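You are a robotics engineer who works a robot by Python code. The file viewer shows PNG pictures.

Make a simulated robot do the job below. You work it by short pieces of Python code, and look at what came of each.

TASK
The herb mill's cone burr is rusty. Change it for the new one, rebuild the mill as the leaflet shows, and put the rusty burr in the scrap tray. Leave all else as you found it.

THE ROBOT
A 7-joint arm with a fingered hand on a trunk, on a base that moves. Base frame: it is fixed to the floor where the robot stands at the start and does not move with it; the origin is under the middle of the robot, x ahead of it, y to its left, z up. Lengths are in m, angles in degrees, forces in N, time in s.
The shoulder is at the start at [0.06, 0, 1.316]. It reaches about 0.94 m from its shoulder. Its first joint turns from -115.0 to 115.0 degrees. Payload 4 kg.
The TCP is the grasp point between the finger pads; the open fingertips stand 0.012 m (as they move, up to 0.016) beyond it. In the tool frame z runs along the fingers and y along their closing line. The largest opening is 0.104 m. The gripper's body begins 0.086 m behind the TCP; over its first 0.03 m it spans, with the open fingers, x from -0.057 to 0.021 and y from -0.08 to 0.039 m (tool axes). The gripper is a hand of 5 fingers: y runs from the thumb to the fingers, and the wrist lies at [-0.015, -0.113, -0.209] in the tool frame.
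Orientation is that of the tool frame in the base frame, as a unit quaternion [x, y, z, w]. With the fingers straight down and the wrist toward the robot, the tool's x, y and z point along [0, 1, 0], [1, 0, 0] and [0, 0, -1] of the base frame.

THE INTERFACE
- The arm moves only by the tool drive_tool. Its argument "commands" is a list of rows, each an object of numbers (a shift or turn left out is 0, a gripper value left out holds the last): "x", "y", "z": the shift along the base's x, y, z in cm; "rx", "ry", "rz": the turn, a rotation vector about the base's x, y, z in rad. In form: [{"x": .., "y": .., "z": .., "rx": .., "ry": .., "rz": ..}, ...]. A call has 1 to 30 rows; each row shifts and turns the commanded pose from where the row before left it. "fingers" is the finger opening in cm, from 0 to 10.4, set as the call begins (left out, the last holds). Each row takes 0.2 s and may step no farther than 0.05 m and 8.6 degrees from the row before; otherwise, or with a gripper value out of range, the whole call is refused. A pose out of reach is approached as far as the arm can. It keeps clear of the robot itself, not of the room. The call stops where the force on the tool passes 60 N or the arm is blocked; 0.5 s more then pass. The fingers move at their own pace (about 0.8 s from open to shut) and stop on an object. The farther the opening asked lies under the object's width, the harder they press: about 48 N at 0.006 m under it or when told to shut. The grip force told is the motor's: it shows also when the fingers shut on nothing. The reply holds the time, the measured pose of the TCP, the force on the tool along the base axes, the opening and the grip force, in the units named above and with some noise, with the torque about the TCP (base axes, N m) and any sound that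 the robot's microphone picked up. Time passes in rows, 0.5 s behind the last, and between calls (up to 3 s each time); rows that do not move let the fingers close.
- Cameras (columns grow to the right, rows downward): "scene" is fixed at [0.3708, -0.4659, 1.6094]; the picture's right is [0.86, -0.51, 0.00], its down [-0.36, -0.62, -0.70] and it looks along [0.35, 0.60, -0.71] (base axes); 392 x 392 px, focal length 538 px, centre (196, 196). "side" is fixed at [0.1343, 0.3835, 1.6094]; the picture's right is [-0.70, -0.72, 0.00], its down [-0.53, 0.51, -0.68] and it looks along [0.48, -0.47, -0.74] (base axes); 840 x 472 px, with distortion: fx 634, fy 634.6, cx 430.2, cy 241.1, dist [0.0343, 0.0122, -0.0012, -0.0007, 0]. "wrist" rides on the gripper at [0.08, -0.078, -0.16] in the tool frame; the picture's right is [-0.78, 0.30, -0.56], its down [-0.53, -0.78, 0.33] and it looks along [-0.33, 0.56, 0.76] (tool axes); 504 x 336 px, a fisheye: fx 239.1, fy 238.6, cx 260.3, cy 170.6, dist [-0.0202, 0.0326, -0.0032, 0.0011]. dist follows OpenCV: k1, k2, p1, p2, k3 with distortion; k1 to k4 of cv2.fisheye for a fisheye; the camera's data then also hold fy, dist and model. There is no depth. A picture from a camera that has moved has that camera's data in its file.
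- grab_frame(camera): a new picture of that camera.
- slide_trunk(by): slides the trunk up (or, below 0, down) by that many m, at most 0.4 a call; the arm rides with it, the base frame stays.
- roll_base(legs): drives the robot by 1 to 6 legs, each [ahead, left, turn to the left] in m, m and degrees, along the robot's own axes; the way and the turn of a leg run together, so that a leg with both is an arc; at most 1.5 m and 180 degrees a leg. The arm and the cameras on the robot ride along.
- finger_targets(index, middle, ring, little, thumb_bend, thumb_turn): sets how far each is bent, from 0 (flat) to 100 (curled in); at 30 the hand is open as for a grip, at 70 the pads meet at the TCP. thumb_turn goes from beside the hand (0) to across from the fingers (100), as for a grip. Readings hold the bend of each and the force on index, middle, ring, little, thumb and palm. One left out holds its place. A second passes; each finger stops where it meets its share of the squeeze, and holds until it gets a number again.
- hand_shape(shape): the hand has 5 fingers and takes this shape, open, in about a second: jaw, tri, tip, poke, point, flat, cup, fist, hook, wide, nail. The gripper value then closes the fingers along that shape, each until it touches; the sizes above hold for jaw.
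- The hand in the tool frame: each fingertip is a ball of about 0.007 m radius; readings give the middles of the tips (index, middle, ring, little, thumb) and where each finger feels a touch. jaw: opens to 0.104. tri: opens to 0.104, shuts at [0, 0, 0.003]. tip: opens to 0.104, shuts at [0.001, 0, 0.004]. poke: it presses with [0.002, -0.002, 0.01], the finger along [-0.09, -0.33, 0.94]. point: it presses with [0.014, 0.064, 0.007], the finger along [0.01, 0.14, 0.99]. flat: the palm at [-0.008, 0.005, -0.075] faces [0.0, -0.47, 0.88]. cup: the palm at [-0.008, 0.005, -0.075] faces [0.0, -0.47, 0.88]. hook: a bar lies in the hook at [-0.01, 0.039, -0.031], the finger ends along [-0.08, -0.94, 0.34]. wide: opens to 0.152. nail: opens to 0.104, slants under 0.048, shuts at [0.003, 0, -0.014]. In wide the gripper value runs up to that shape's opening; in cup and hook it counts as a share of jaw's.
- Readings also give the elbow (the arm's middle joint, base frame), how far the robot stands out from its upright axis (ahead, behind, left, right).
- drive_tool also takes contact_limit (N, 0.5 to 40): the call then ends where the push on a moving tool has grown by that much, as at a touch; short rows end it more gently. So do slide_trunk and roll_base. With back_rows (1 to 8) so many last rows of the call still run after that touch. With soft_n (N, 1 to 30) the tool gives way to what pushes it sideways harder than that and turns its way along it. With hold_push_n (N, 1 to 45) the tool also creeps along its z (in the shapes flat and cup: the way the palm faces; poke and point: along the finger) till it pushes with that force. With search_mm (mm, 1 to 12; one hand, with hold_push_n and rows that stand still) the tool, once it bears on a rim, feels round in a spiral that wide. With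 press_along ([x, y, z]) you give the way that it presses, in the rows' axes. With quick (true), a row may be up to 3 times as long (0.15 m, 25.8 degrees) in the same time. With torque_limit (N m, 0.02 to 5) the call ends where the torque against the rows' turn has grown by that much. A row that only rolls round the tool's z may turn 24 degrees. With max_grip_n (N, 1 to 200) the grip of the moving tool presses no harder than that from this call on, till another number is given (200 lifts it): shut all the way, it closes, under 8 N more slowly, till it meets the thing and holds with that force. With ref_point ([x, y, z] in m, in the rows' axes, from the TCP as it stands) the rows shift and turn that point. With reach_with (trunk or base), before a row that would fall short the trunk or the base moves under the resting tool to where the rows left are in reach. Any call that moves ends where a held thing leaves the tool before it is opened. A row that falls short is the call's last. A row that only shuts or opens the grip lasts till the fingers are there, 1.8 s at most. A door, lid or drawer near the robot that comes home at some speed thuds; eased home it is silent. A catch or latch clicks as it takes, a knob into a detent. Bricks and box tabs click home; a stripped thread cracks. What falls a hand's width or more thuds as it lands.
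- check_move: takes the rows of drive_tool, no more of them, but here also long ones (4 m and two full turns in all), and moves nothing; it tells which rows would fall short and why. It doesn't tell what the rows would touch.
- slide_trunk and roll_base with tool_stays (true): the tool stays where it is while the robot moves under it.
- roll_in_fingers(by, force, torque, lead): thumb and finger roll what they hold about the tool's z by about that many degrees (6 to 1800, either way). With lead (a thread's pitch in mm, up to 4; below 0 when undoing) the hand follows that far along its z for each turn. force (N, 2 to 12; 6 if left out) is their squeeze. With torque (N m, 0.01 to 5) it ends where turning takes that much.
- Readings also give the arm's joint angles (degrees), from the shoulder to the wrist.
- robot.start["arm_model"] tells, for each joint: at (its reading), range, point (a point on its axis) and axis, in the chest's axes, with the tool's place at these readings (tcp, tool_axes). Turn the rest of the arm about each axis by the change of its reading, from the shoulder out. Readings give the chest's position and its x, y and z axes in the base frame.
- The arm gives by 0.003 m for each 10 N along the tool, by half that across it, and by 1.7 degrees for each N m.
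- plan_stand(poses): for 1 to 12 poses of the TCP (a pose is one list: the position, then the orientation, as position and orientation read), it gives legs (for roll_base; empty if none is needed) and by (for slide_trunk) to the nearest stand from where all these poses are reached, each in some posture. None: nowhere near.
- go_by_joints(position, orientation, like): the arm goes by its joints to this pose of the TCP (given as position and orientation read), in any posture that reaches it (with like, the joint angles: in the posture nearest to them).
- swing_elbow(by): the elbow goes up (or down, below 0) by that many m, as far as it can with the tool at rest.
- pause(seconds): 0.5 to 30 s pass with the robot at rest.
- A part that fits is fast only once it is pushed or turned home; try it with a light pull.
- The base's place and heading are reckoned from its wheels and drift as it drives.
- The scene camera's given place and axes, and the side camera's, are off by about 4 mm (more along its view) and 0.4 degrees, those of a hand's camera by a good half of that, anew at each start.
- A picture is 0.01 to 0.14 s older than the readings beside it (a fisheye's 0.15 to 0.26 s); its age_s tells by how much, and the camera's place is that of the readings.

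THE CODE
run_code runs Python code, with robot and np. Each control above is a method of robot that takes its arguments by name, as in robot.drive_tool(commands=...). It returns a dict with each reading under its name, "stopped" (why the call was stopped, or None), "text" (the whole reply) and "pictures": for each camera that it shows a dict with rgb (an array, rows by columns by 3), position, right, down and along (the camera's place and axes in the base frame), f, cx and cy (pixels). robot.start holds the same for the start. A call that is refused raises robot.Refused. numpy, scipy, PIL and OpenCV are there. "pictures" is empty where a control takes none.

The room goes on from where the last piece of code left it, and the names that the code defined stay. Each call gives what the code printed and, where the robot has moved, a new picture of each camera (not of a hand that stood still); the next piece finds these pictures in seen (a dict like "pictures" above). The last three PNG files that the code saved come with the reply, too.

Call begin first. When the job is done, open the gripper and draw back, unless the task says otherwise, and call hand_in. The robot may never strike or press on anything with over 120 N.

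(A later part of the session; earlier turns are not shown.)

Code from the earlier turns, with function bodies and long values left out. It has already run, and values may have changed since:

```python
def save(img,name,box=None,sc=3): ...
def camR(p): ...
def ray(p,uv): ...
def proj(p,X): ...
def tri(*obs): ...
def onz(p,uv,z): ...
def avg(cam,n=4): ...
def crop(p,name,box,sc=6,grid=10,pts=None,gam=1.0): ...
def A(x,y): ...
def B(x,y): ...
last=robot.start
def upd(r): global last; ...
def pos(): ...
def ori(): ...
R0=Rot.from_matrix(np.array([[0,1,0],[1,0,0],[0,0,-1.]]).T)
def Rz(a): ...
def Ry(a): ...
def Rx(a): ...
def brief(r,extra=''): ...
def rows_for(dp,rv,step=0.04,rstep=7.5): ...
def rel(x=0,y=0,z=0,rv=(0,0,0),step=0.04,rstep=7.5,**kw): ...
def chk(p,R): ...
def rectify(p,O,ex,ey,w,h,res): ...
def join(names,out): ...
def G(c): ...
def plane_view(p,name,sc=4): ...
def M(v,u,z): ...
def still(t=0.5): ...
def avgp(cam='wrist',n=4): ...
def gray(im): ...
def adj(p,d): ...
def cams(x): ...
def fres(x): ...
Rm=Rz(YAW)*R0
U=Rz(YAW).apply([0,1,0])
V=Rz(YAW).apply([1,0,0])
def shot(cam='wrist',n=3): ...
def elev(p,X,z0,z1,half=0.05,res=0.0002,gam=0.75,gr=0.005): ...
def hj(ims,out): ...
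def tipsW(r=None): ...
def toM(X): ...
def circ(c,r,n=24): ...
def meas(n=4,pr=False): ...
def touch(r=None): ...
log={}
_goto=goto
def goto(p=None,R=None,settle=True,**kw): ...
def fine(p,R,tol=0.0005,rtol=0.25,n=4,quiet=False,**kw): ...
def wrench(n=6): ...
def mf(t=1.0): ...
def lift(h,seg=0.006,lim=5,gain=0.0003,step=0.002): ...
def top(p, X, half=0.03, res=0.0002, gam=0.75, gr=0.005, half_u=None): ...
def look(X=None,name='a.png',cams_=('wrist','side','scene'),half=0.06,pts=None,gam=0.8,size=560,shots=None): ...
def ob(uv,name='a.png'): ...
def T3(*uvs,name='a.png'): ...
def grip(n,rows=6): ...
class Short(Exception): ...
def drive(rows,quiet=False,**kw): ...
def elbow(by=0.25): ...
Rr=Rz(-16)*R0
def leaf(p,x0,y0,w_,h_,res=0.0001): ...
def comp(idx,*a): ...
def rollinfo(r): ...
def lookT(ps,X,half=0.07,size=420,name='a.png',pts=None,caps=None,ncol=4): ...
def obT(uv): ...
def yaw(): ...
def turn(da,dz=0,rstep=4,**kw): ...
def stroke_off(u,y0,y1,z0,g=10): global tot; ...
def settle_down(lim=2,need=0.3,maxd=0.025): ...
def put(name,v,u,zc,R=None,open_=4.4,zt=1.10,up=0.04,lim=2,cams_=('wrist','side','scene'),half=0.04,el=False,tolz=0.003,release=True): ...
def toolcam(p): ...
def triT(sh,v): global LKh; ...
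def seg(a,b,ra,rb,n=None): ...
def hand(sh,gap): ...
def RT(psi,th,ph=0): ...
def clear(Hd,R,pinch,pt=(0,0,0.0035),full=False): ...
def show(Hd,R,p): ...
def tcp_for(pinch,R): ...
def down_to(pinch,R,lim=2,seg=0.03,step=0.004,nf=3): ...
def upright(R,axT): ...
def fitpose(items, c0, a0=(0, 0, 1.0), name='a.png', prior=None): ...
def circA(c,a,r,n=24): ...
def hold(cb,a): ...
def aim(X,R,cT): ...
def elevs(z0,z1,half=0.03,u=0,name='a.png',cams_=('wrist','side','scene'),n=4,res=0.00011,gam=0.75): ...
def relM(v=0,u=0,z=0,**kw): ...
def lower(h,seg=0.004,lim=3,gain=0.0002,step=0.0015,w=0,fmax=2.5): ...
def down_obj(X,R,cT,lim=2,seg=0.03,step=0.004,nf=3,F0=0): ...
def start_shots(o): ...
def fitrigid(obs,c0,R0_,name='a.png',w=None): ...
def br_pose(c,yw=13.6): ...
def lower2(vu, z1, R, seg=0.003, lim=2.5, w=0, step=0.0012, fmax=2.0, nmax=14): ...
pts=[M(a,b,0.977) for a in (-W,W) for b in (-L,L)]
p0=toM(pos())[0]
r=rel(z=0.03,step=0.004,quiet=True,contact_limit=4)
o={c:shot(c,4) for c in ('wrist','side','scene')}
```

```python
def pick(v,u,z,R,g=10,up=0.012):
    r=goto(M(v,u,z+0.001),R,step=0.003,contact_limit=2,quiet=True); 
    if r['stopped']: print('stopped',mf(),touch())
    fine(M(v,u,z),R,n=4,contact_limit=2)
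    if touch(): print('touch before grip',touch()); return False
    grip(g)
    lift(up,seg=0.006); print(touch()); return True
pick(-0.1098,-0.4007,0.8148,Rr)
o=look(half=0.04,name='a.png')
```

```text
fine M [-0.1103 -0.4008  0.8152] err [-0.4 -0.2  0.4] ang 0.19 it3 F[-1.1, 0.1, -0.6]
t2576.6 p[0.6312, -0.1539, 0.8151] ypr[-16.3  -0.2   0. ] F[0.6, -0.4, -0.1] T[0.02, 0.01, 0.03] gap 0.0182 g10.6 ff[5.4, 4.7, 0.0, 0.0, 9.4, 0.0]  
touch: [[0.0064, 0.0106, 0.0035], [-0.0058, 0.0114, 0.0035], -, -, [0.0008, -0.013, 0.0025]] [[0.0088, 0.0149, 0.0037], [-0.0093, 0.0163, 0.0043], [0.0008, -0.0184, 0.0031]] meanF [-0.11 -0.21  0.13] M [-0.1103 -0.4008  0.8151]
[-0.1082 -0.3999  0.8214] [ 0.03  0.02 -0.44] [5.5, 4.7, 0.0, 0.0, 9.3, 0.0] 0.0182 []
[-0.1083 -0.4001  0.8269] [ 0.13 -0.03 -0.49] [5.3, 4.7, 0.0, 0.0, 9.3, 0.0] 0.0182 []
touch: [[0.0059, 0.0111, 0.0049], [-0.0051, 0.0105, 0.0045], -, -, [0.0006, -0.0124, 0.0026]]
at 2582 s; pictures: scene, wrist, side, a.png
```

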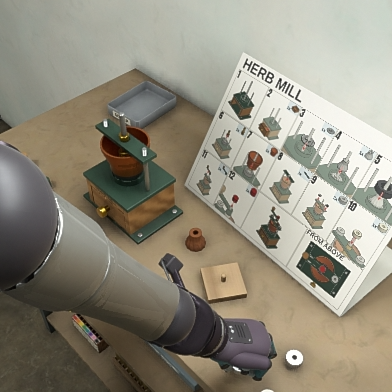

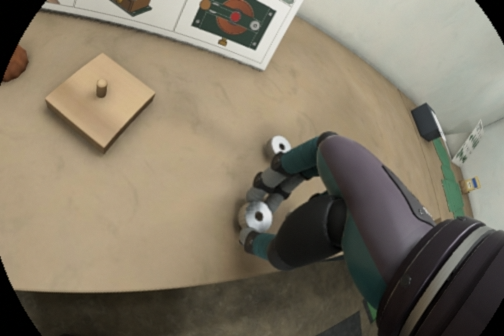

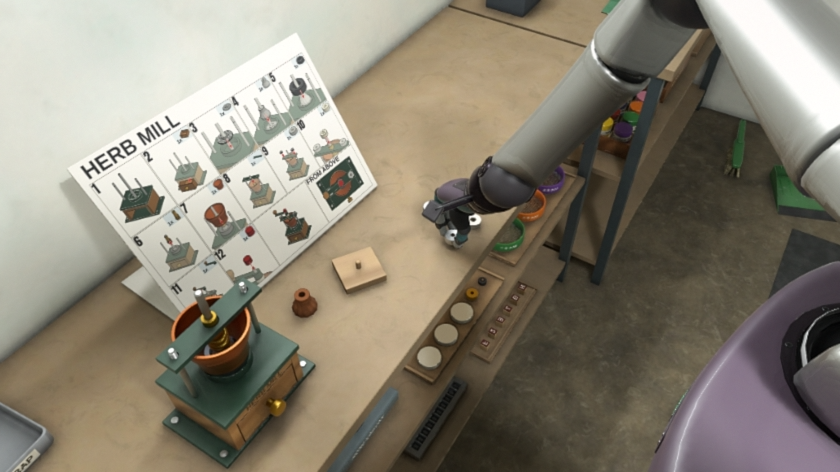

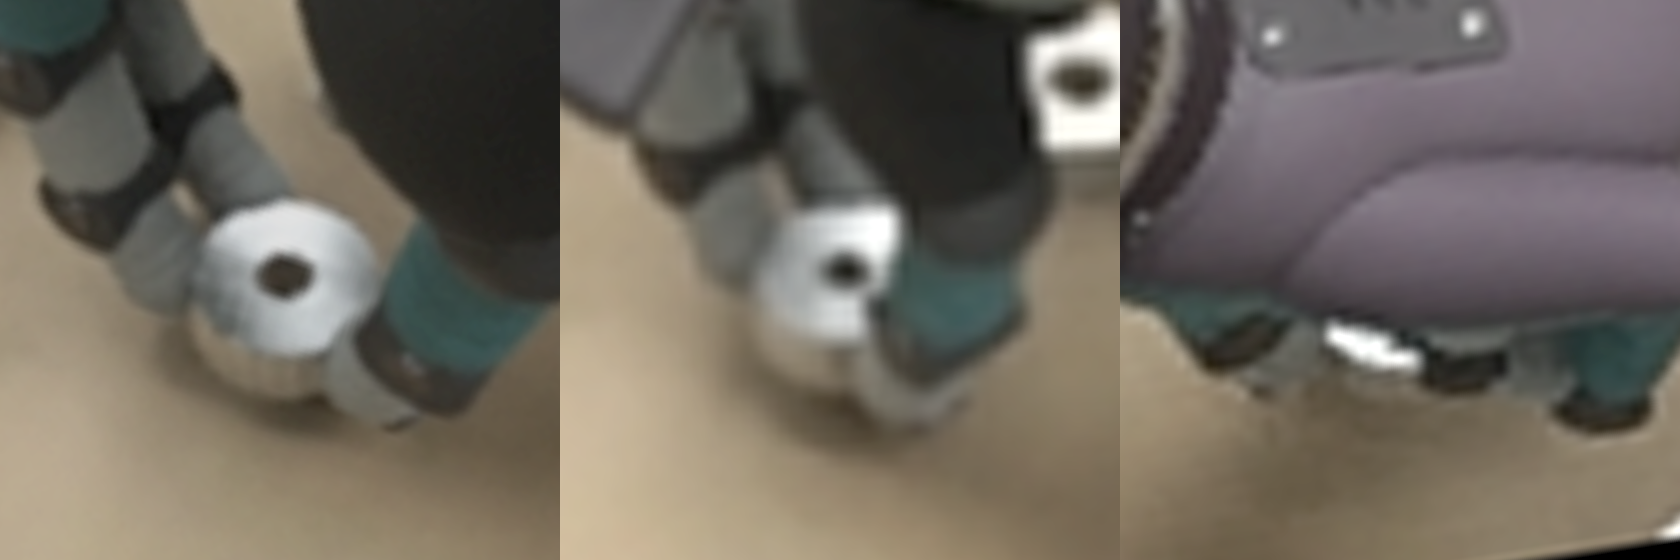

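```python
goto(M(-0.109,-0.40,1.06),None,step=0.02,quiet=True,settle=False)
goto(M(-0.0003,-0.057,1.06),Rm,step=0.02,quiet=True,settle=False); print(last['joint angles'])
goto(M(-0.0003,-0.057,1.02),Rm,step=0.006,quiet=True)
fine(M(-0.0003,-0.057,1.012),Rm,n=4,contact_limit=2); print(touch())
o=elevs(0.97,1.03,half=0.025,u=-0.0568,name='b.png')
look(M(0,-0.0568,1.005),half=0.03,shots=o);
```

```text
[-26.8, 51.7, -11.6, 88.4, 55.0, 4.7, -45.2]
fine M [ 0.0009 -0.0574  1.0119] err [ 1.3 -0.1 -0.1] ang 0.26 it3 F[-0.5, 0.3, -0.6]
touch: [[0.0064, 0.0115, 0.0036], [-0.0072, 0.0112, 0.0043], -, -, [-0.0004, -0.0125, 0.0031]]
{'wrist': [-0.73, -0.68], 'side': [-0.54, -0.84], 'scene': [0.8, -0.6]} = picture right in (v,u)
at 2603 s; pictures: scene, wrist, side, b.png, a.png
```

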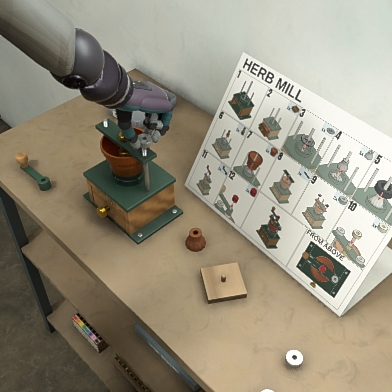

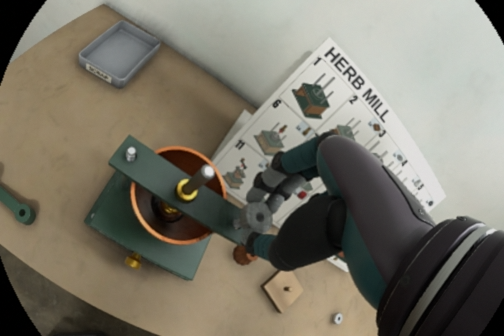

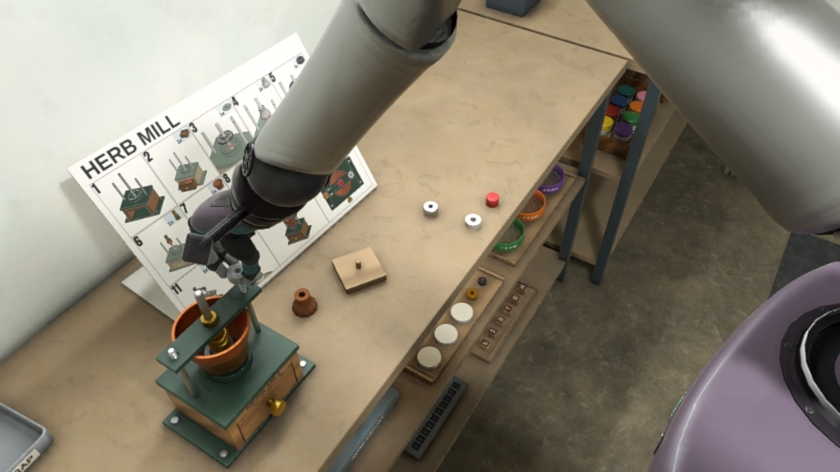

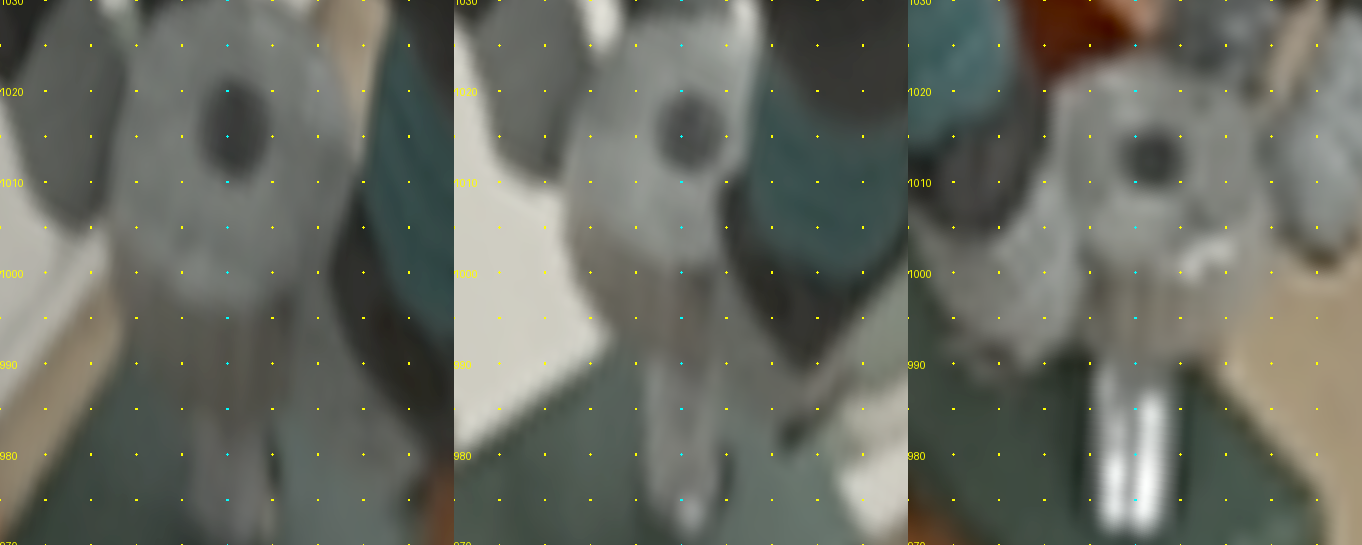

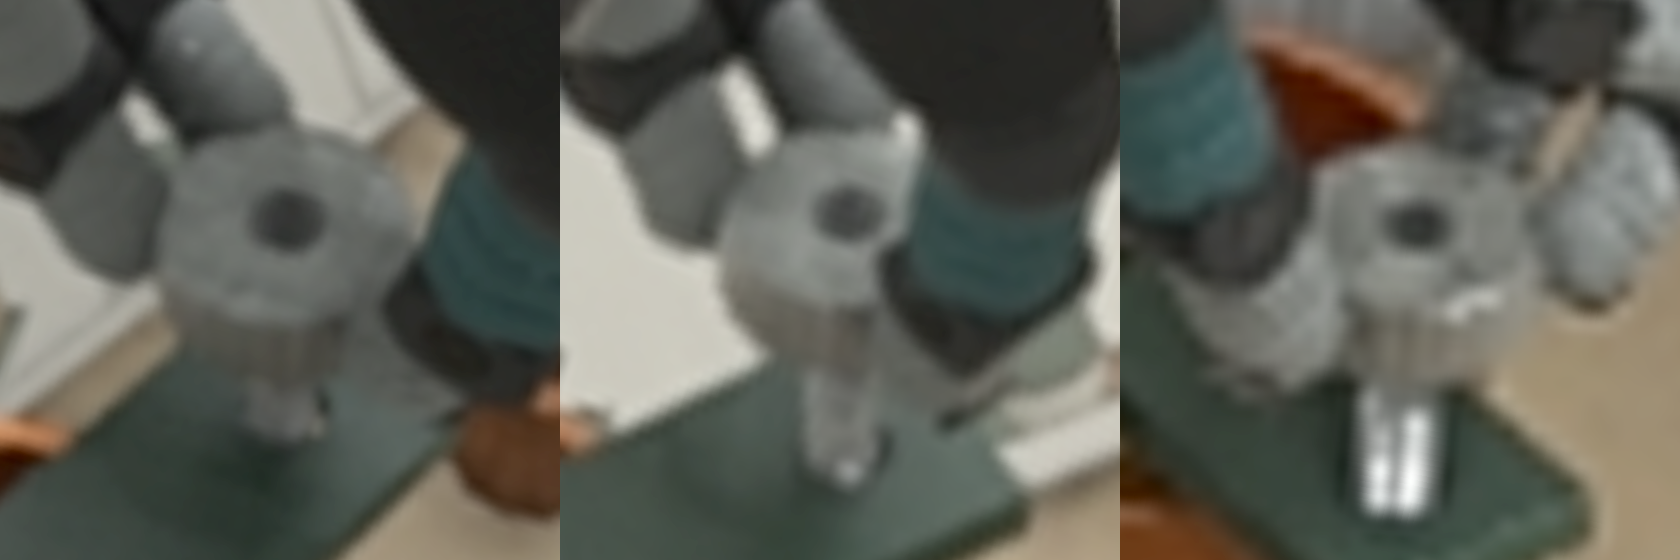

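```python
fine(M(-0.0002,-0.0557,1.007),Rm,n=5,contact_limit=2)
print(lower2((-0.0002,-0.0557),0.992,Rm,w=0.45,seg=0.0025),touch())
o=elevs(0.96,1.02,half=0.025,u=-0.0568,name='b.png')
```

```text
fine M [ 0.0019 -0.0567  1.0076] err [ 2.3 -0.5  0.6] ang 0.22 it4 F[0.7, 0.2, -1.5]
[-0.0006 -0.0548  1.0048] Fvuz [-0.07  0.04 -0.11] [-0.01, -0.01, 0.01] [5.5, 4.6, 0.1, 0.0, 9.5, 0.0]  []
t2619.6 p[0.6546, 0.2099, 1.004] ypr[13.8 -0.1  0.1] F[0.2, -1.0, -0.1] T[0.01, -0.01, -0.02] gap 0.0192 g9.9 ff[5.7, 6.1, 0.1, 0.1, 10.4, 0.0] STOP:stopped in row 3: the force on the tool changed by as much as was asked; the commanded pose now lies on the row's line, as far along as the tool got 
[ 0.0005 -0.0532  1.0037] Fvuz [-0.19 -0.11  0.31] [-0.01, 0.02, 0.0] [5.7, 6.1, 0.0, 0.0, 10.5, 0.1] STOP []
[-0.0043 -0.0566  1.0028] Fvuz [0.64 0.43 2.25] [0.03, -0.01, 0.0] [6.5, 6.3, 0.0, 0.1, 10.6, 0.0]  []
False touch: [[0.0061, 0.0116, 0.0039], [-0.0069, 0.0106, 0.0039], -, -, [0.0007, -0.012, 0.0029]]
{'wrist': [-0.72, -0.69], 'side': [-0.54, -0.84], 'scene': [0.8, -0.6]} = picture right in (v,u)
at 2623 s; pictures: scene, wrist, side, b.png
```

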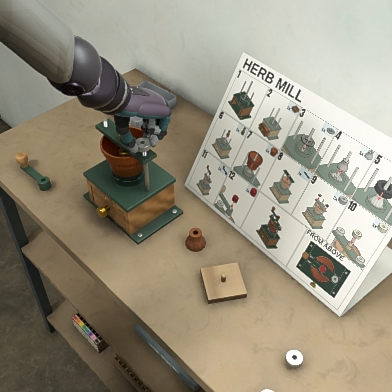

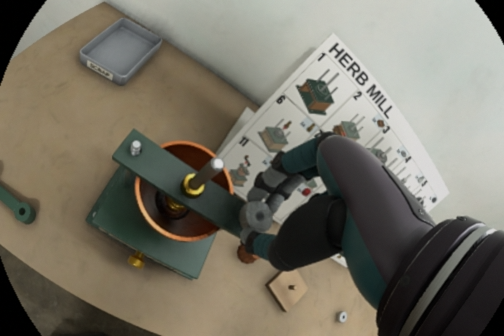

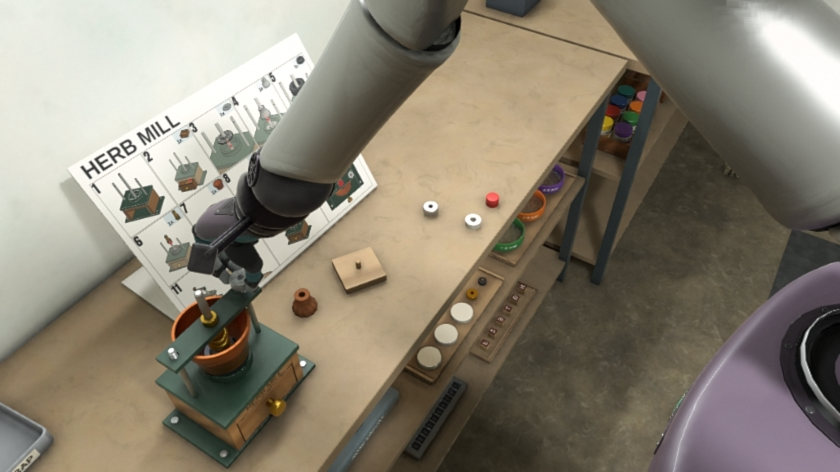

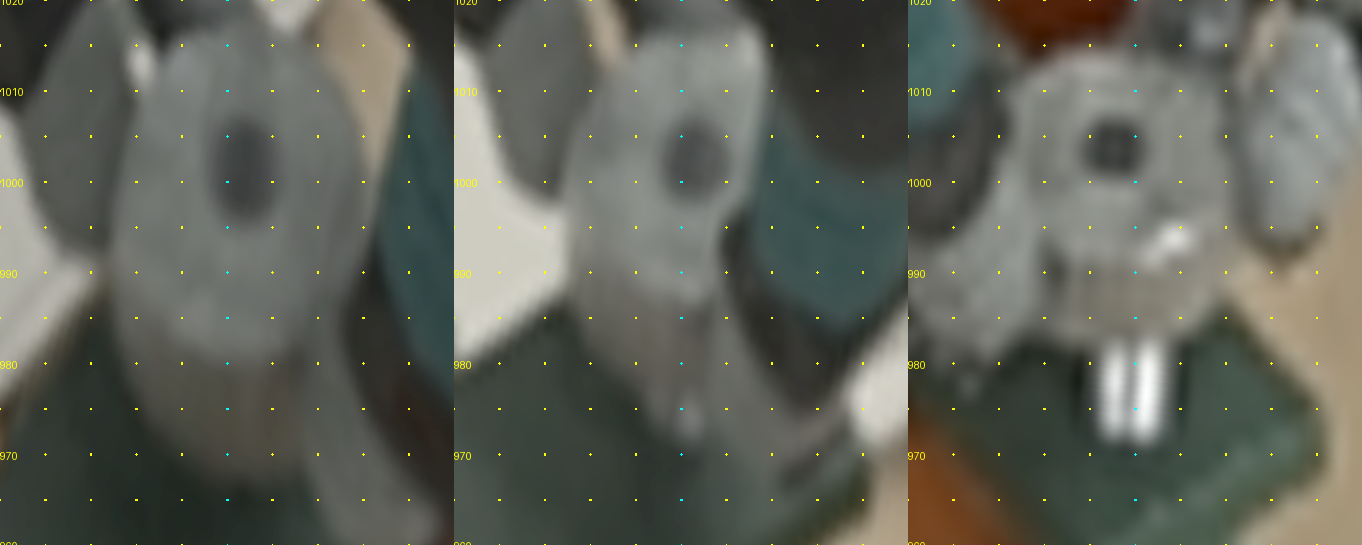

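```python
rel(z=0.0035,step=0.001,quiet=True); still(1.5); print(toM(pos())[0],mf())
def fine2(p,n=8,tol=0.0005,gain=0.6,axes=(1,1,1),verbose=True):
    for i in range(n):
        still(2.0); e=(np.array(p)-pos())*np.array(axes)
        if verbose: print('  err vuz',np.round(np.array([e@V,e@U,e[2]])*-1000,1))
        if np.linalg.norm(e)<tol: return True
        if i<n-1:
            d=e*gain; rel(x=d[0],y=d[1],z=d[2],step=0.001,quiet=True)
    return False
fine2(M(-0.0005,-0.056,1.006))
o=elevs(0.96,1.02,half=0.025,u=-0.0568,name='b.png'); print(toM(pos())[0])
```

```text
[-0.0013 -0.0562  1.0046] [-0.03 -0.35 -0.51]
  err vuz [-0.8 -0.2 -1.4]
  err vuz [-1.6 -0.4 -0.7]
  err vuz [ 0.1 -0.5 -0.4]
  err vuz [ 0.3 -0.1 -0.5]
  err vuz [-0.1 -1.1  0.8]
  err vuz [-0.3  0.6  0.3]
  err vuz [-1.9  0.4  1.3]
  err vuz [ 0.2 -0.4 -0.2]
{'wrist': [-0.73, -0.69], 'side': [-0.54, -0.84], 'scene': [0.8, -0.6]} = picture right in (v,u)
[-0.0003 -0.0564  1.0058]
at 2646 s; pictures: scene, wrist, side, b.png
```

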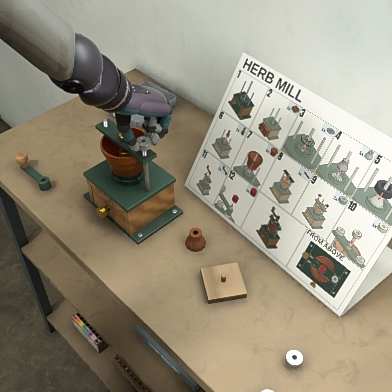

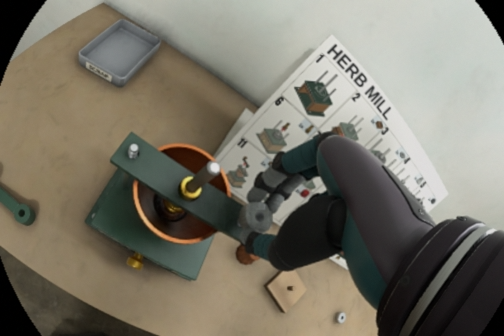

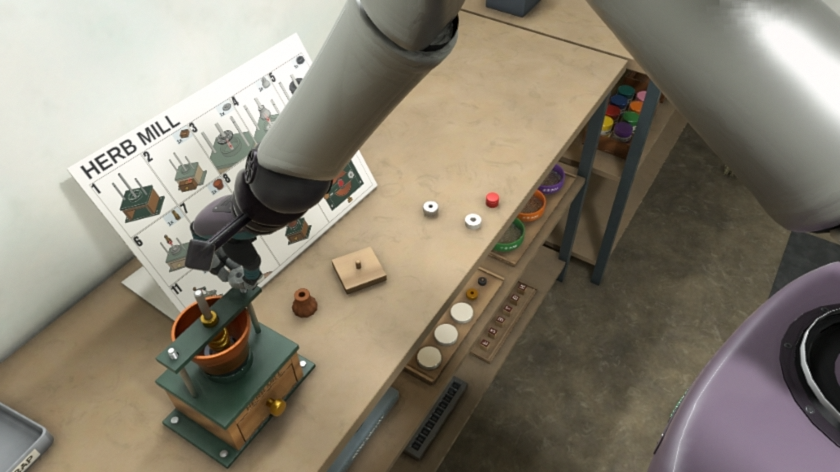

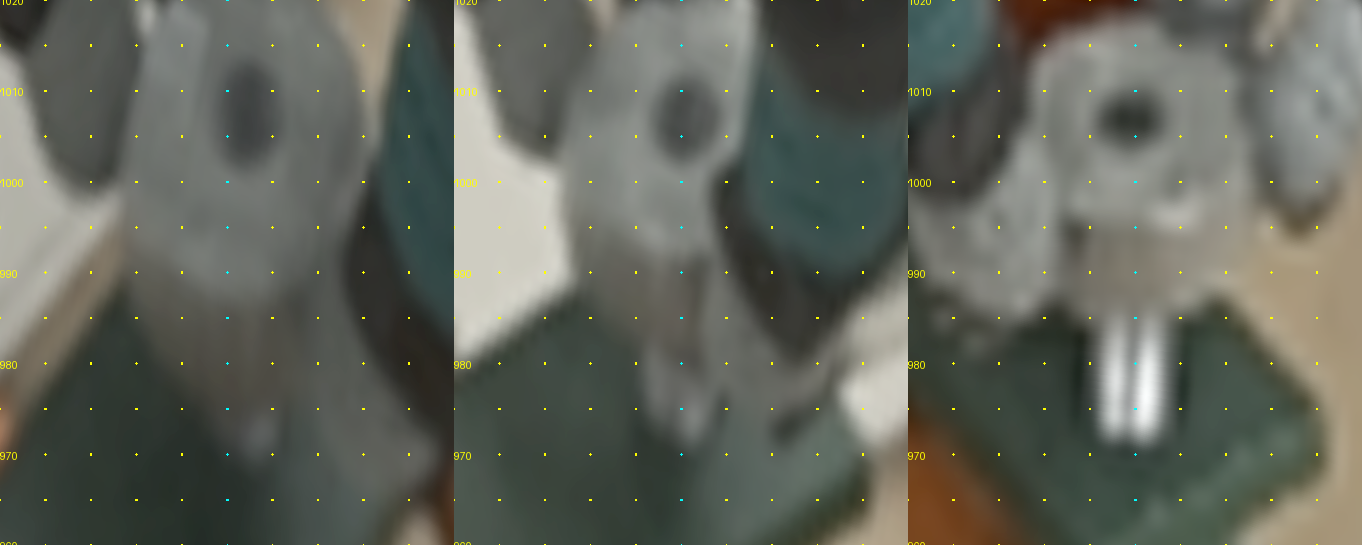

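```python
def lowz(z1,seg=0.003,lim=2.5,w=0,step=0.001,fmax=1.8,nmax=12,gain=0.0002):
    F=np.zeros(3)
    for k in range(nmax):
        d=np.clip(F[:2]*gain,-0.0006,0.0006)*(np.linalg.norm(F[:2])>0.8)
        r=rel(x=d[0],y=d[1],z=-min(seg,pos()[2]-z1),step=step,contact_limit=lim,quiet=True)
        F=mf(1.0); print(toM(pos())[0],'Fvuz',np.round([F@V,F@U,F[2]+w],2),last['torque'],last['finger forces'],'STOP' if r['stopped'] else '',[l for l in r['text'].split('\n') if 'heard' in l])
        if F[2]+w>fmax or (r['stopped'] and F[2]+w>0.9): return False
        if pos()[2]<z1+0.0008: return True
    return None
print(lowz(0.992,w=0.45,seg=0.004),touch())
o=elevs(0.96,1.02,half=0.025,u=-0.0568,name='b.png'); print(toM(pos())[0])
```

```text
[-0.0004 -0.0554  1.0011] Fvuz [ 0.11 -0.43 -0.01] [0.0, -0.02, 0.03] [5.1, 5.8, 0.0, 0.0, 9.3, 0.0]  []
[ 0.0007 -0.0577  0.9967] Fvuz [-0.82 -0.11  0.11] [-0.02, -0.01, -0.02] [5.2, 5.0, 0.0, 0.0, 9.9, 0.0]  []
t2652.5 p[0.6547, 0.2088, 0.995] ypr[13.6  0.   0. ] F[-1.2, -2.2, -1.2] T[-0.01, 0.0, -0.02] gap 0.0199 g10.0 ff[4.6, 6.0, 0.0, 0.0, 10.3, 0.1] STOP:stopped in row 5: the force on the tool changed by as much as was asked; the commanded pose now lies on the row's line, as far along as the tool got 
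[ 0.0002 -0.0546  0.9953] Fvuz [-1.18 -1.66 -0.92] [0.01, -0.01, -0.04] [4.7, 5.5, 0.0, 0.1, 10.2, 0.0] STOP []
t2654.9 p[0.6545, 0.2087, 0.9953] ypr[13.6  0.   0. ] F[-0.1, -1.3, -1.2] T[-0.01, 0.01, -0.06] gap 0.0188 g9.9 ff[4.8, 5.5, 0.0, 0.0, 10.1, 0.0] STOP:stopped in row 4: the force on the tool changed by as much as was asked; the commanded pose now lies on the row's line, as far along as the tool got 
[ 0.0002 -0.0546  0.9954] Fvuz [-1.5  -2.11 -1.03] [-0.02, 0.03, -0.02] [4.6, 5.5, 0.0, 0.0, 10.1, 0.0] STOP []
t2657.5 p[0.6544, 0.2084, 0.9952] ypr[13.8 -0.1  0.1] F[-0.4, -2.2, -0.6] T[0.02, -0.05, -0.02] gap 0.0192 g10.3 ff[5.3, 5.8, 0.0, 0.1, 10.5, 0.1] STOP:stopped in row 4: the force on the tool changed by as much as was asked; the commanded pose now lies on the row's line, as far along as the tool got 
[-0.0001 -0.0548  0.9953] Fvuz [-0.92 -1.75 -0.73] [0.02, -0.05, 0.03] [5.3, 5.8, 0.0, 0.0, 10.5, 0.0] STOP []
t2659.9 p[0.6544, 0.2085, 0.9953] ypr[13.8 -0.1  0.1] F[-0.5, -1.7, -1.7] T[-0.02, -0.02, 0.0] gap 0.0193 g10.3 ff[5.0, 5.6, 0.1, 0.0, 10.3, 0.0] STOP:stopped in row 4: the force on the tool changed by as much as was asked; the commanded pose now lies on the row's line, as far along as the tool got 
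[ 0.0001 -0.0548  0.9954] Fvuz [-0.95 -2.14 -1.58] [-0.02, 0.0, 0.05] [4.6, 5.8, 0.0, 0.0, 9.5, 0.0] STOP []
t2662.2 p[0.6547, 0.2086, 0.9951] ypr[13.8 -0.1  0.1] F[-0.2, -2.4, 0.1] T[-0.02, 0.02, 0.02] gap 0.0193 g9.8 ff[4.6, 6.1, 0.1, 0.1, 10.1, 0.0] STOP:stopped in row 4: the force on the tool changed by as much as was asked; the commanded pose now lies on the row's line, as far along as the tool got 
[ 0.0002 -0.0548  0.9952] Fvuz [-0.71 -2.06 -0.69] [-0.04, 0.04, 0.0] [4.6, 6.1, 0.1, 0.0, 10.1, 0.0] STOP []
t2664.5 p[0.6548, 0.2084, 0.9952] ypr[13.8 -0.1  0.1] F[-1.8, -0.7, -0.5] T[0.05, -0.03, -0.01] gap 0.0193 g9.9 ff[5.0, 5.7, 0.1, 0.1, 10.0, 0.0] STOP:stopped in row 4: the force on the tool changed by as much as was asked; the commanded pose now lies on the row's line, as far along as the tool got 
[-0.0002 -0.0577  0.9953] Fvuz [-0.9   0.05 -0.32] [0.02, 0.0, 0.05] [5.6, 5.1, 0.0, 0.0, 9.7, 0.0] STOP []
t2666.9 p[0.6548, 0.2057, 0.9957] ypr[13.6 -0.2 -0. ] F[-0.6, -1.2, -0.7] T[-0.04, -0.02, 0.01] gap 0.0173 g10.2 ff[3.9, 5.5, 0.2, 0.0, 10.0, 0.1] STOP:stopped in row 4: the force on the tool changed by as much as was asked; the commanded pose now lies on the row's line, as far along as the tool got 
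[-0.0004 -0.0574  0.9958] Fvuz [-1.16 -0.6  -0.5 ] [-0.01, 0.0, -0.03] [4.7, 5.0, 0.0, 0.1, 9.7, 0.0] STOP []
t2669.1 p[0.6546, 0.2061, 0.9958] ypr[13.6 -0.2 -0. ] F[0.0, -2.5, -1.3] T[0.01, -0.01, -0.03] gap 0.0172 g10.1 ff[4.8, 5.6, 0.0, 0.1, 9.4, 0.0] STOP:stopped in row 4: the force on the tool changed by as much as was asked; the commanded pose now lies on the row's line, as far along as the tool got 
[-0.0004 -0.0566  0.9966] Fvuz [-0.54 -2.01 -0.51] [0.03, -0.01, -0.02] [4.9, 5.7, 0.0, 0.1, 10.1, 0.0] STOP []
t2671.3 p[0.6546, 0.2069, 0.9966] ypr[13.6 -0.2 -0. ] F[-0.5, -3.0, -1.1] T[0.0, -0.01, 0.03] gap 0.0165 g10.1 ff[4.9, 5.7, 0.1, 0.1, 10.1, 0.0] STOP:stopped in row 3: the force on the tool changed by as much as was asked; the commanded pose now lies on the row's line, as far along as the tool got 
[-0.0003 -0.0562  0.9965] Fvuz [-1.08 -3.5  -0.39] [0.03, 0.0, -0.02] [4.5, 6.1, 0.0, 0.0, 10.3, 0.1] STOP []
t2673.7 p[0.6546, 0.2066, 0.9961] ypr[13.8  0.   0. ] F[0.2, -2.3, -1.2] T[0.0, 0.01, 0.01] gap 0.0183 g10.0 ff[4.9, 5.7, 0.0, 0.1, 10.5, 0.1] STOP:stopped in row 5: the force on the tool changed by as much as was asked; the commanded pose now lies on the row's line, as far along as the tool got 
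[-0.0006 -0.0566  0.9961] Fvuz [-0.29 -2.48 -0.21] [0.0, 0.01, 0.03] [4.9, 6.3, 0.0, 0.0, 9.9, 0.0] STOP []
None touch: [[0.0068, 0.0114, 0.0039], [-0.0054, 0.0118, 0.0039], -, -, [0.0008, -0.0128, 0.0029]]
{'wrist': [-0.74, -0.67], 'side': [-0.54, -0.84], 'scene': [0.8, -0.6]} = picture right in (v,u)
[-0.0006 -0.0566  0.9961]
at 2675 s; pictures: scene, wrist, side, b.png
```

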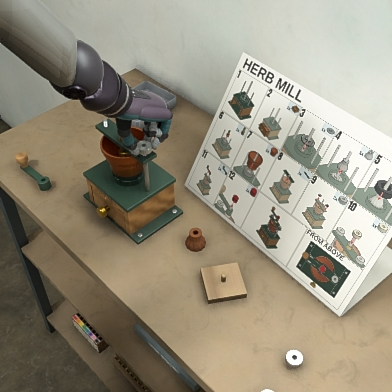

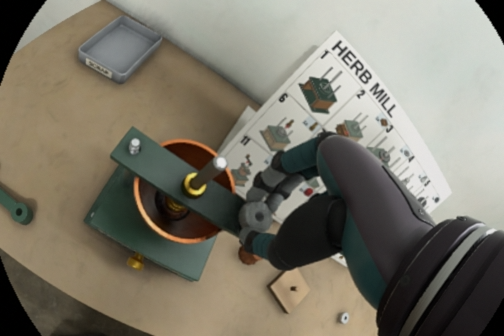

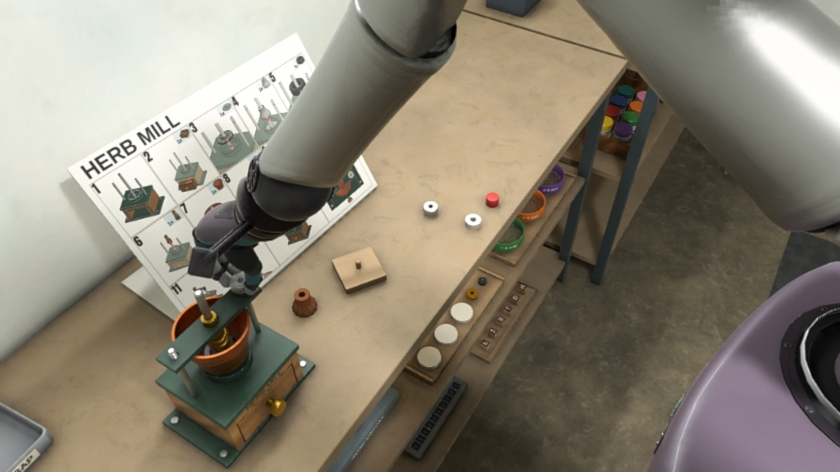

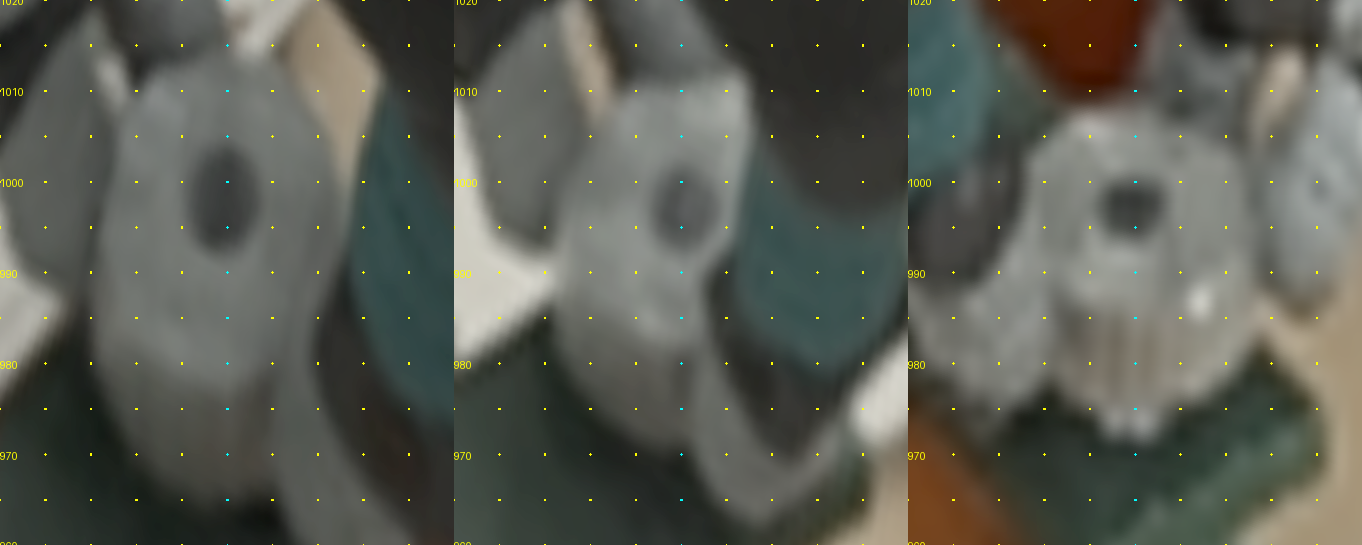

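```python
relM(u=-0.0009,v=-0.0002,step=0.0005,quiet=True); F=mf(1.5); print(toM(pos())[0],np.round([F@V,F@U,F[2]],2))
y0=yaw()
r=turn(-56,0,torque_limit=0.2,hold_push_n=2); print(r['text'][:600]); F=mf(1.0)
tot=y0-yaw(); print(tot,toM(pos())[0],np.round([F@V,F@U,F[2]],2),wrench(4),touch(),last['joint angles'])
o=elevs(0.96,1.02,half=0.025,u=-0.0568,name='b.png')
```

```text
[ 0.0004 -0.0562  0.9947] [-0.41 -2.46 -0.27]
clock: 2680.1
position: [0.6549, 0.2076, 0.9943]
orientation: [0.915, 0.404, 0.0, -0.002]
force: [1.2, -0.8, 0.7]
torque: [-0.03, 0.0, 0.05]
finger_gap: 0.0188
grasp_force: 9.9
shape: tri
bend: [63.0, 63.0, 100.0, 100.0, 62.0, 100.0]
finger forces: [6.1, 6.1, 0.1, 0.1, 9.5, 0.1]
fingertips: [[0.0086, 0.0168, 0.0041], [-0.0088, 0.0164, 0.0043], [-0.0244, -0.0037, -0.0655], [-0.0371, -0.005, -0.0696], [0.0011, -0.018, 0.0028]]
touch: [[0.0074, 0.0126, 0.0035], [-0.0058, 0.0123, 0.004], -, -, [0.0018, -0.0121, 0.0027]]
joint angles: [-63.6, 90.4, -71.3, 72.0, 55.2, 43.7, 51.2]
elbow: [0.2171, 0.3
56.161638439256706 [ 0.     -0.0559  0.9943] [ 0.75 -0.89  1.23] (array([1.575, 0.025, 1.325]), array([-0.0325,  0.0025,  0.0275])) touch: [[0.0068, 0.0122, 0.0044], [-0.007, 0.0118, 0.004], -, -, [0.0011, -0.0116, 0.0025]] [-63.5, 90.4, -71.3, 72.0, 55.2, 43.7, 51.2]
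{'wrist': [-0.97, 0.22], 'side': [-0.54, -0.84], 'scene': [0.8, -0.6]} = picture right in (v,u)
at 2683 s; pictures: scene, wrist, side, b.png
```

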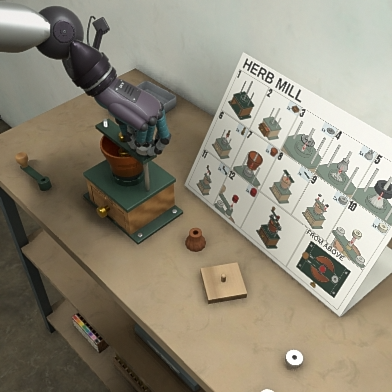

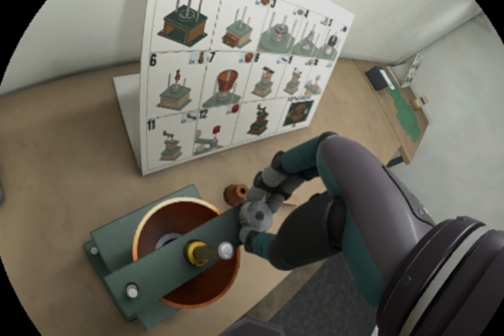

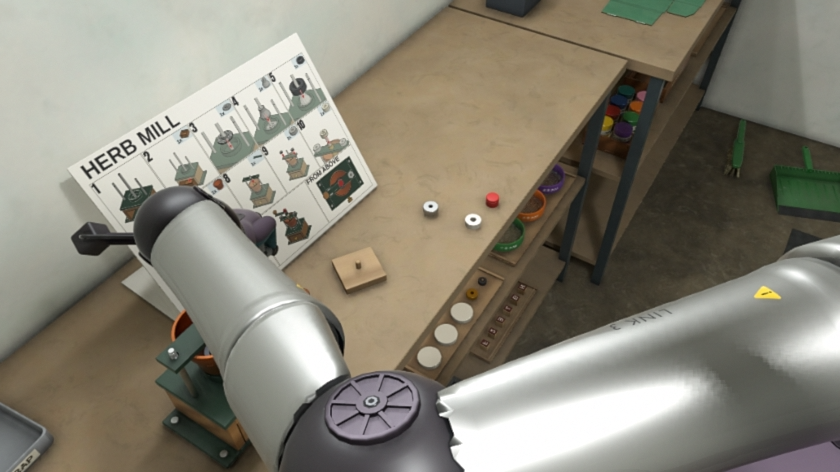

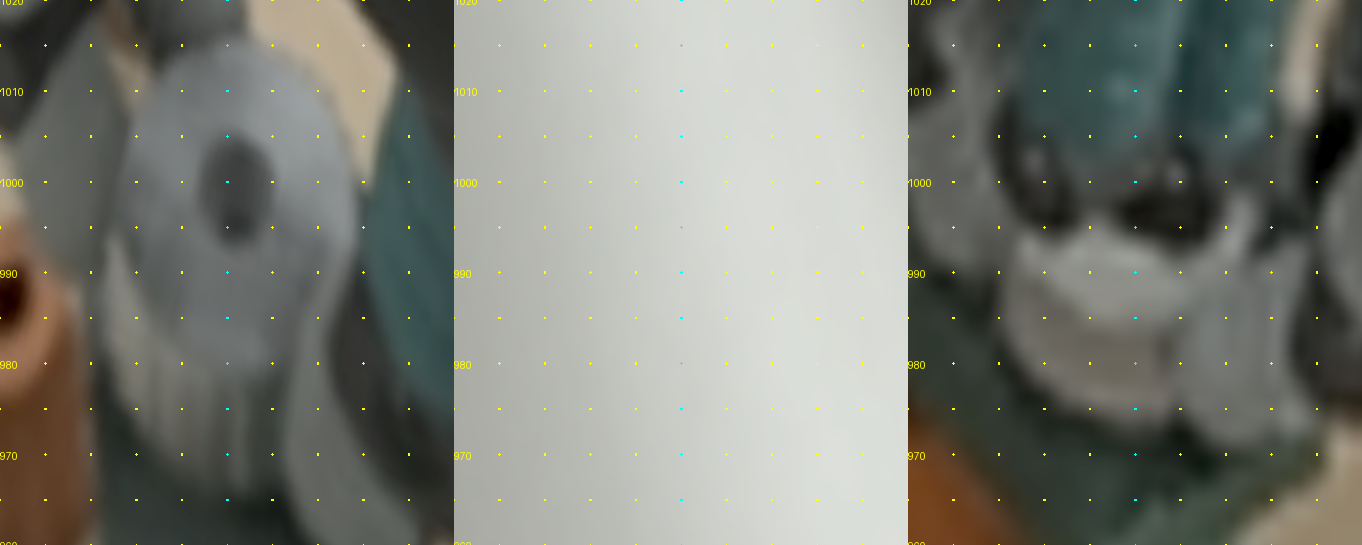

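```python
def stroke_on(u,y0,y1,z0,g=10,v=-0.0005,tl=0.12,push=1.5,zmin=0.9903):
    global tot
    drive([{}]*3,fingers=3.6,quiet=True)
    z=max(zmin,z0-tot/360*0.00125)
    r=goto(M(v,u,z),Rz(y0)*R0,rstep=5,quiet=True)
    fine(M(v,u,z),Rz(y0)*R0,n=3,tol=0.001,rtol=0.6,quiet=True)
    if touch(): print('touch while open',touch())
    drive([{}]*6,fingers=0,max_grip_n=g,quiet=True); F0=mf(0.5); ya=yaw()
    kw=dict(hold_push_n=push) if push else {}
    r=turn(y1-ya,0 if push else (y1-ya)/360*0.00125,torque_limit=tl,**kw); F,Tq=wrench(3)
    tot+=ya-yaw()
    print(round(tot),'yaw',round(yaw()),toM(pos())[0],np.round(F0,1),np.round(F,1),'Tz',round(Tq[2],3),last['finger forces'],'tz',[t[2] for t in np.array(last['fingertips'])[[0,1,4]]],last['joint angles'][4:],r['stopped'],[l for l in r['text'].split('\n') if 'heard' in l])
    return r
for k in range(4):
    r=stroke_on(-0.0565,55,-42,0.9953)
    if r['stopped']: break
drive([{}]*3,fingers=3.6,quiet=True)
goto(None,Rm,rstep=5,quiet=True); still(1)
o=elevs(0.96,1.02,half=0.025,u=-0.0568,name='b.png')
```

```text
153 yaw -42 [-0.0007 -0.0555  0.9937] [0.  0.2 0.2] [ 3.5 -3.1  1.7] Tz 0.023 [7.3, 5.7, 0.0, 0.0, 7.7, 0.1] tz [np.float64(0.0038), np.float64(0.0043), np.float64(0.0031)] [54.5, 43.7, 51.9] None []
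250 yaw -42 [ 0.001  -0.0553  0.9954] [ 0.6  1.1 -0.1] [ 4.3 -0.8  0.5] Tz 0.03 [5.0, 7.7, 0.1, 0.0, 7.5, 0.0] tz [np.float64(0.0037), np.float64(0.0044), np.float64(0.0033)] [54.6, 42.8, 51.8] None []
347 yaw -42 [-0.0007 -0.0564  0.9933] [-1.   1.1  0.2] [3.6 0.9 2.2] Tz 0.03 [7.3, 5.0, 0.0, 0.0, 8.3, 0.0] tz [np.float64(0.0037), np.float64(0.0041), np.float64(0.0024)] [53.3, 42.4, 52.3] None []
444 yaw -42 [ 0.0015 -0.0556  0.9955] [-0.9  1.6 -0.1] [ 5.  -1.   1.2] Tz 0.017 [5.6, 8.6, 0.0, 0.0, 8.8, 0.0] tz [np.float64(0.0038), np.float64(0.0053), np.float64(0.0029)] [51.3, 42.3, 53.0] None []
{'wrist': [-0.74, -0.67], 'side': [-0.54, -0.84], 'scene': [0.8, -0.6]} = picture right in (v,u)
at 2786 s; pictures: scene, wrist, side, b.png
```

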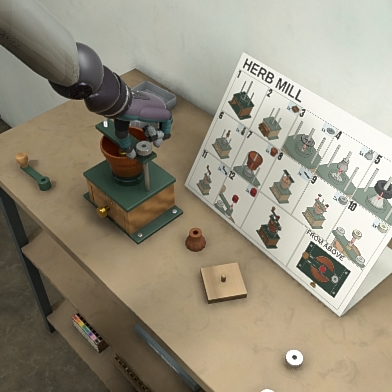

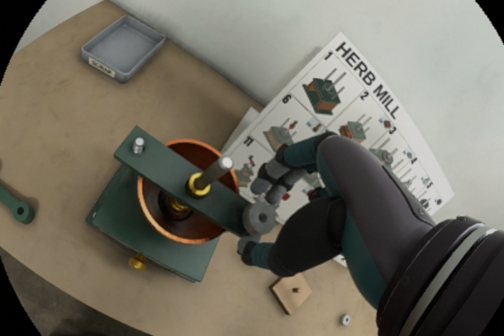

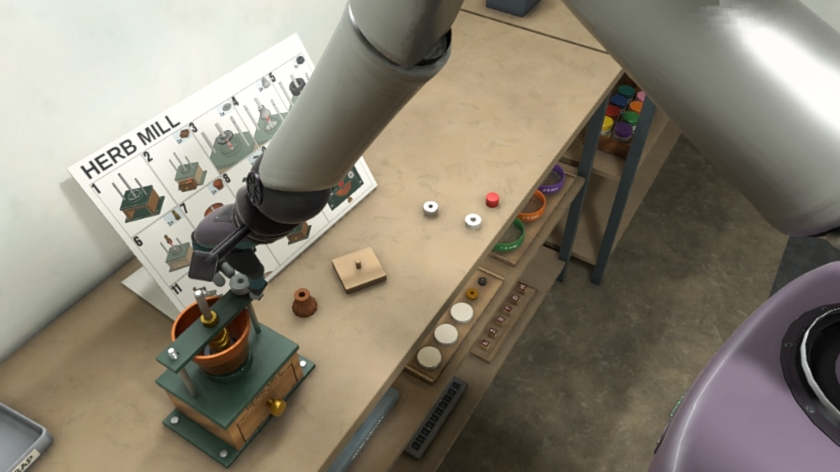

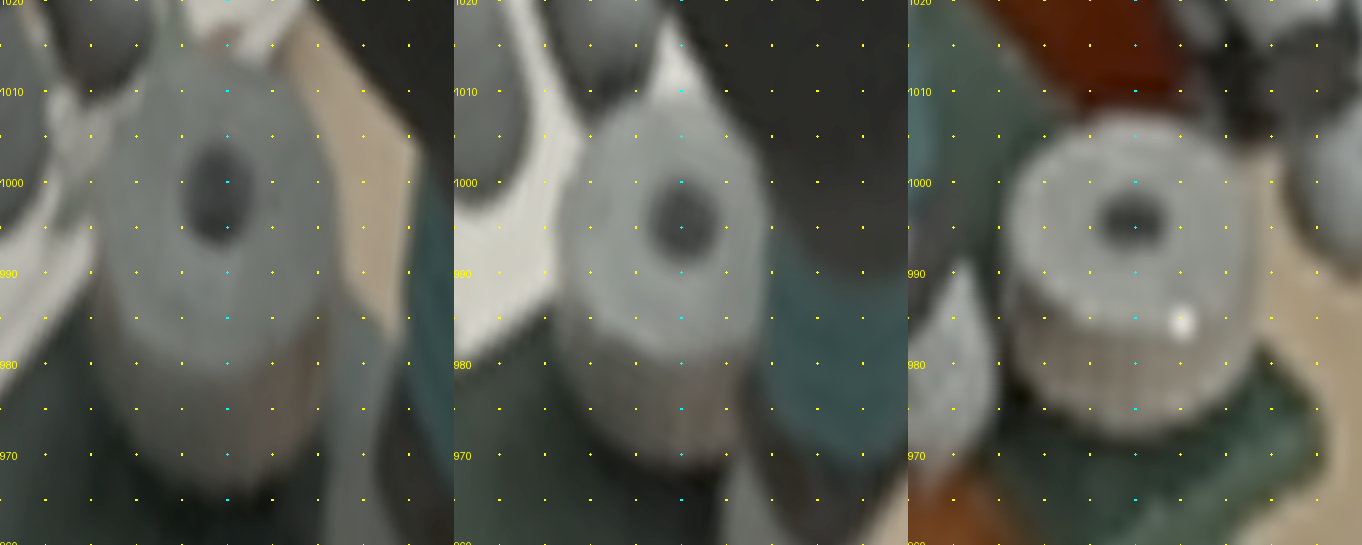

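```python
def turn2(da,d=(0,0,0),rstep=4,**kw):
    n=int(np.ceil(abs(da)/rstep)); return drive([dict(x=d[0]*100/n,y=d[1]*100/n,z=d[2]*100/n,rz=float(np.radians(da/n)))]*n,quiet=True,**kw)
def stroke_on(u,y0,y1,z0,g=10,v=-0.0005,tl=0.1,feed=(0,0),zmin=0.9903,rstep=4):
    global tot
    drive([{}]*3,fingers=3.6,quiet=True)
    z=max(zmin,z0-tot/360*0.00125)
    r=goto(M(v,u,z),Rz(y0)*R0,rstep=5,quiet=True)
    fine(M(v,u,z),Rz(y0)*R0,n=3,tol=0.001,rtol=0.6,quiet=True)
    if touch(): print('touch while open',touch())
    drive([{}]*6,fingers=0,max_grip_n=g,quiet=True); F0=mf(0.5); ya=yaw()
    r=turn2(y1-ya,(feed[0],feed[1],(y1-ya)/360*0.00125),torque_limit=tl,rstep=rstep); F,Tq=wrench(4)
    tot+=ya-yaw()
    print(round(tot),'yaw',round(yaw()),toM(pos())[0],np.round(F0,1),np.round(F,1),'Tz',round(Tq[2],3),last['finger forces'],last['joint angles'][4:],r['stopped'],[l for l in r['text'].split('\n') if 'heard' in l])
    return r,Tq[2]
for k in range(8):
    r,tz=stroke_on(-0.0562,55,-42,0.9953,feed=(0.0012,-0.0003))
    if r['stopped'] or tz>0.07: break
drive([{}]*3,fingers=3.6,quiet=True)
goto(None,Rm,rstep=5,quiet=True); still(1)
o=elevs(0.96,1.02,half=0.025,u=-0.0568,name='b.png')
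```

```text
541 yaw -42 [ 0.0019 -0.0546  0.9951] [-1.6  1.4 -0.3] [ 5.7 -0.9 -0.4] Tz 0.022 [4.9, 7.5, 0.0, 0.0, 6.4, 0.0] [52.5, 41.9, 51.8] None []
637 yaw -42 [ 0.0012 -0.0568  0.9934] [0.8 0.9 0.3] [ 2.2 -0.6  0.6] Tz 0.032 [6.2, 5.5, 0.1, 0.0, 8.5, 0.0] [52.6, 43.1, 51.3] None []
734 yaw -42 [-0.0003 -0.0557  0.9932] [-0.2 -0.7  0.3] [ 2.3 -3.1  0.2] Tz -0.008 [5.7, 6.7, 0.0, 0.1, 7.5, 0.0] [55.2, 43.0, 50.6] None []
831 yaw -42 [ 0.0003 -0.0565  0.9924] [ 0.3  0.2 -0.3] [ 0.2 -2.5  0.2] Tz 0.018 [5.8, 6.1, 0.1, 0.0, 7.8, 0.0] [57.7, 44.8, 50.3] None []
928 yaw -42 [ 0.     -0.0568  0.9931] [ 1.2  1.2 -0.1] [ 2.4  1.3 -0.1] Tz 0.025 [5.4, 3.6, 0.0, 0.0, 7.8, 0.0] [57.4, 45.5, 49.0] None []
1025 yaw -42 [-0.0002 -0.0565  0.9923] [-0.6  1.5 -0.1] [ 4.4  0.  -0. ] Tz 0.028 [7.3, 5.4, 0.0, 0.0, 7.7, 0.1] [57.8, 45.6, 49.6] None []
1122 yaw -42 [ 0.0009 -0.0553  0.9913] [-0.7 -0.1 -0.2] [ 4.6 -0.6 -0. ] Tz 0.02 [7.3, 5.2, 0.1, 0.0, 7.4, 0.0] [57.7, 45.0, 49.8] None []
1219 yaw -42 [ 0.0001 -0.0568  0.9916] [0.3 0.4 0.3] [ 0.6  1.4 -0.7] Tz 0.01 [5.0, 4.1, 0.0, 0.0, 8.5, 0.0] [114.5, -48.9, -63.7] None []
{'wrist': [-0.74, -0.67], 'side': [-0.54, -0.84], 'scene': [0.8, -0.6]} = picture right in (v,u)
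at 2995 s; pictures: scene, wrist, side, b.png
```

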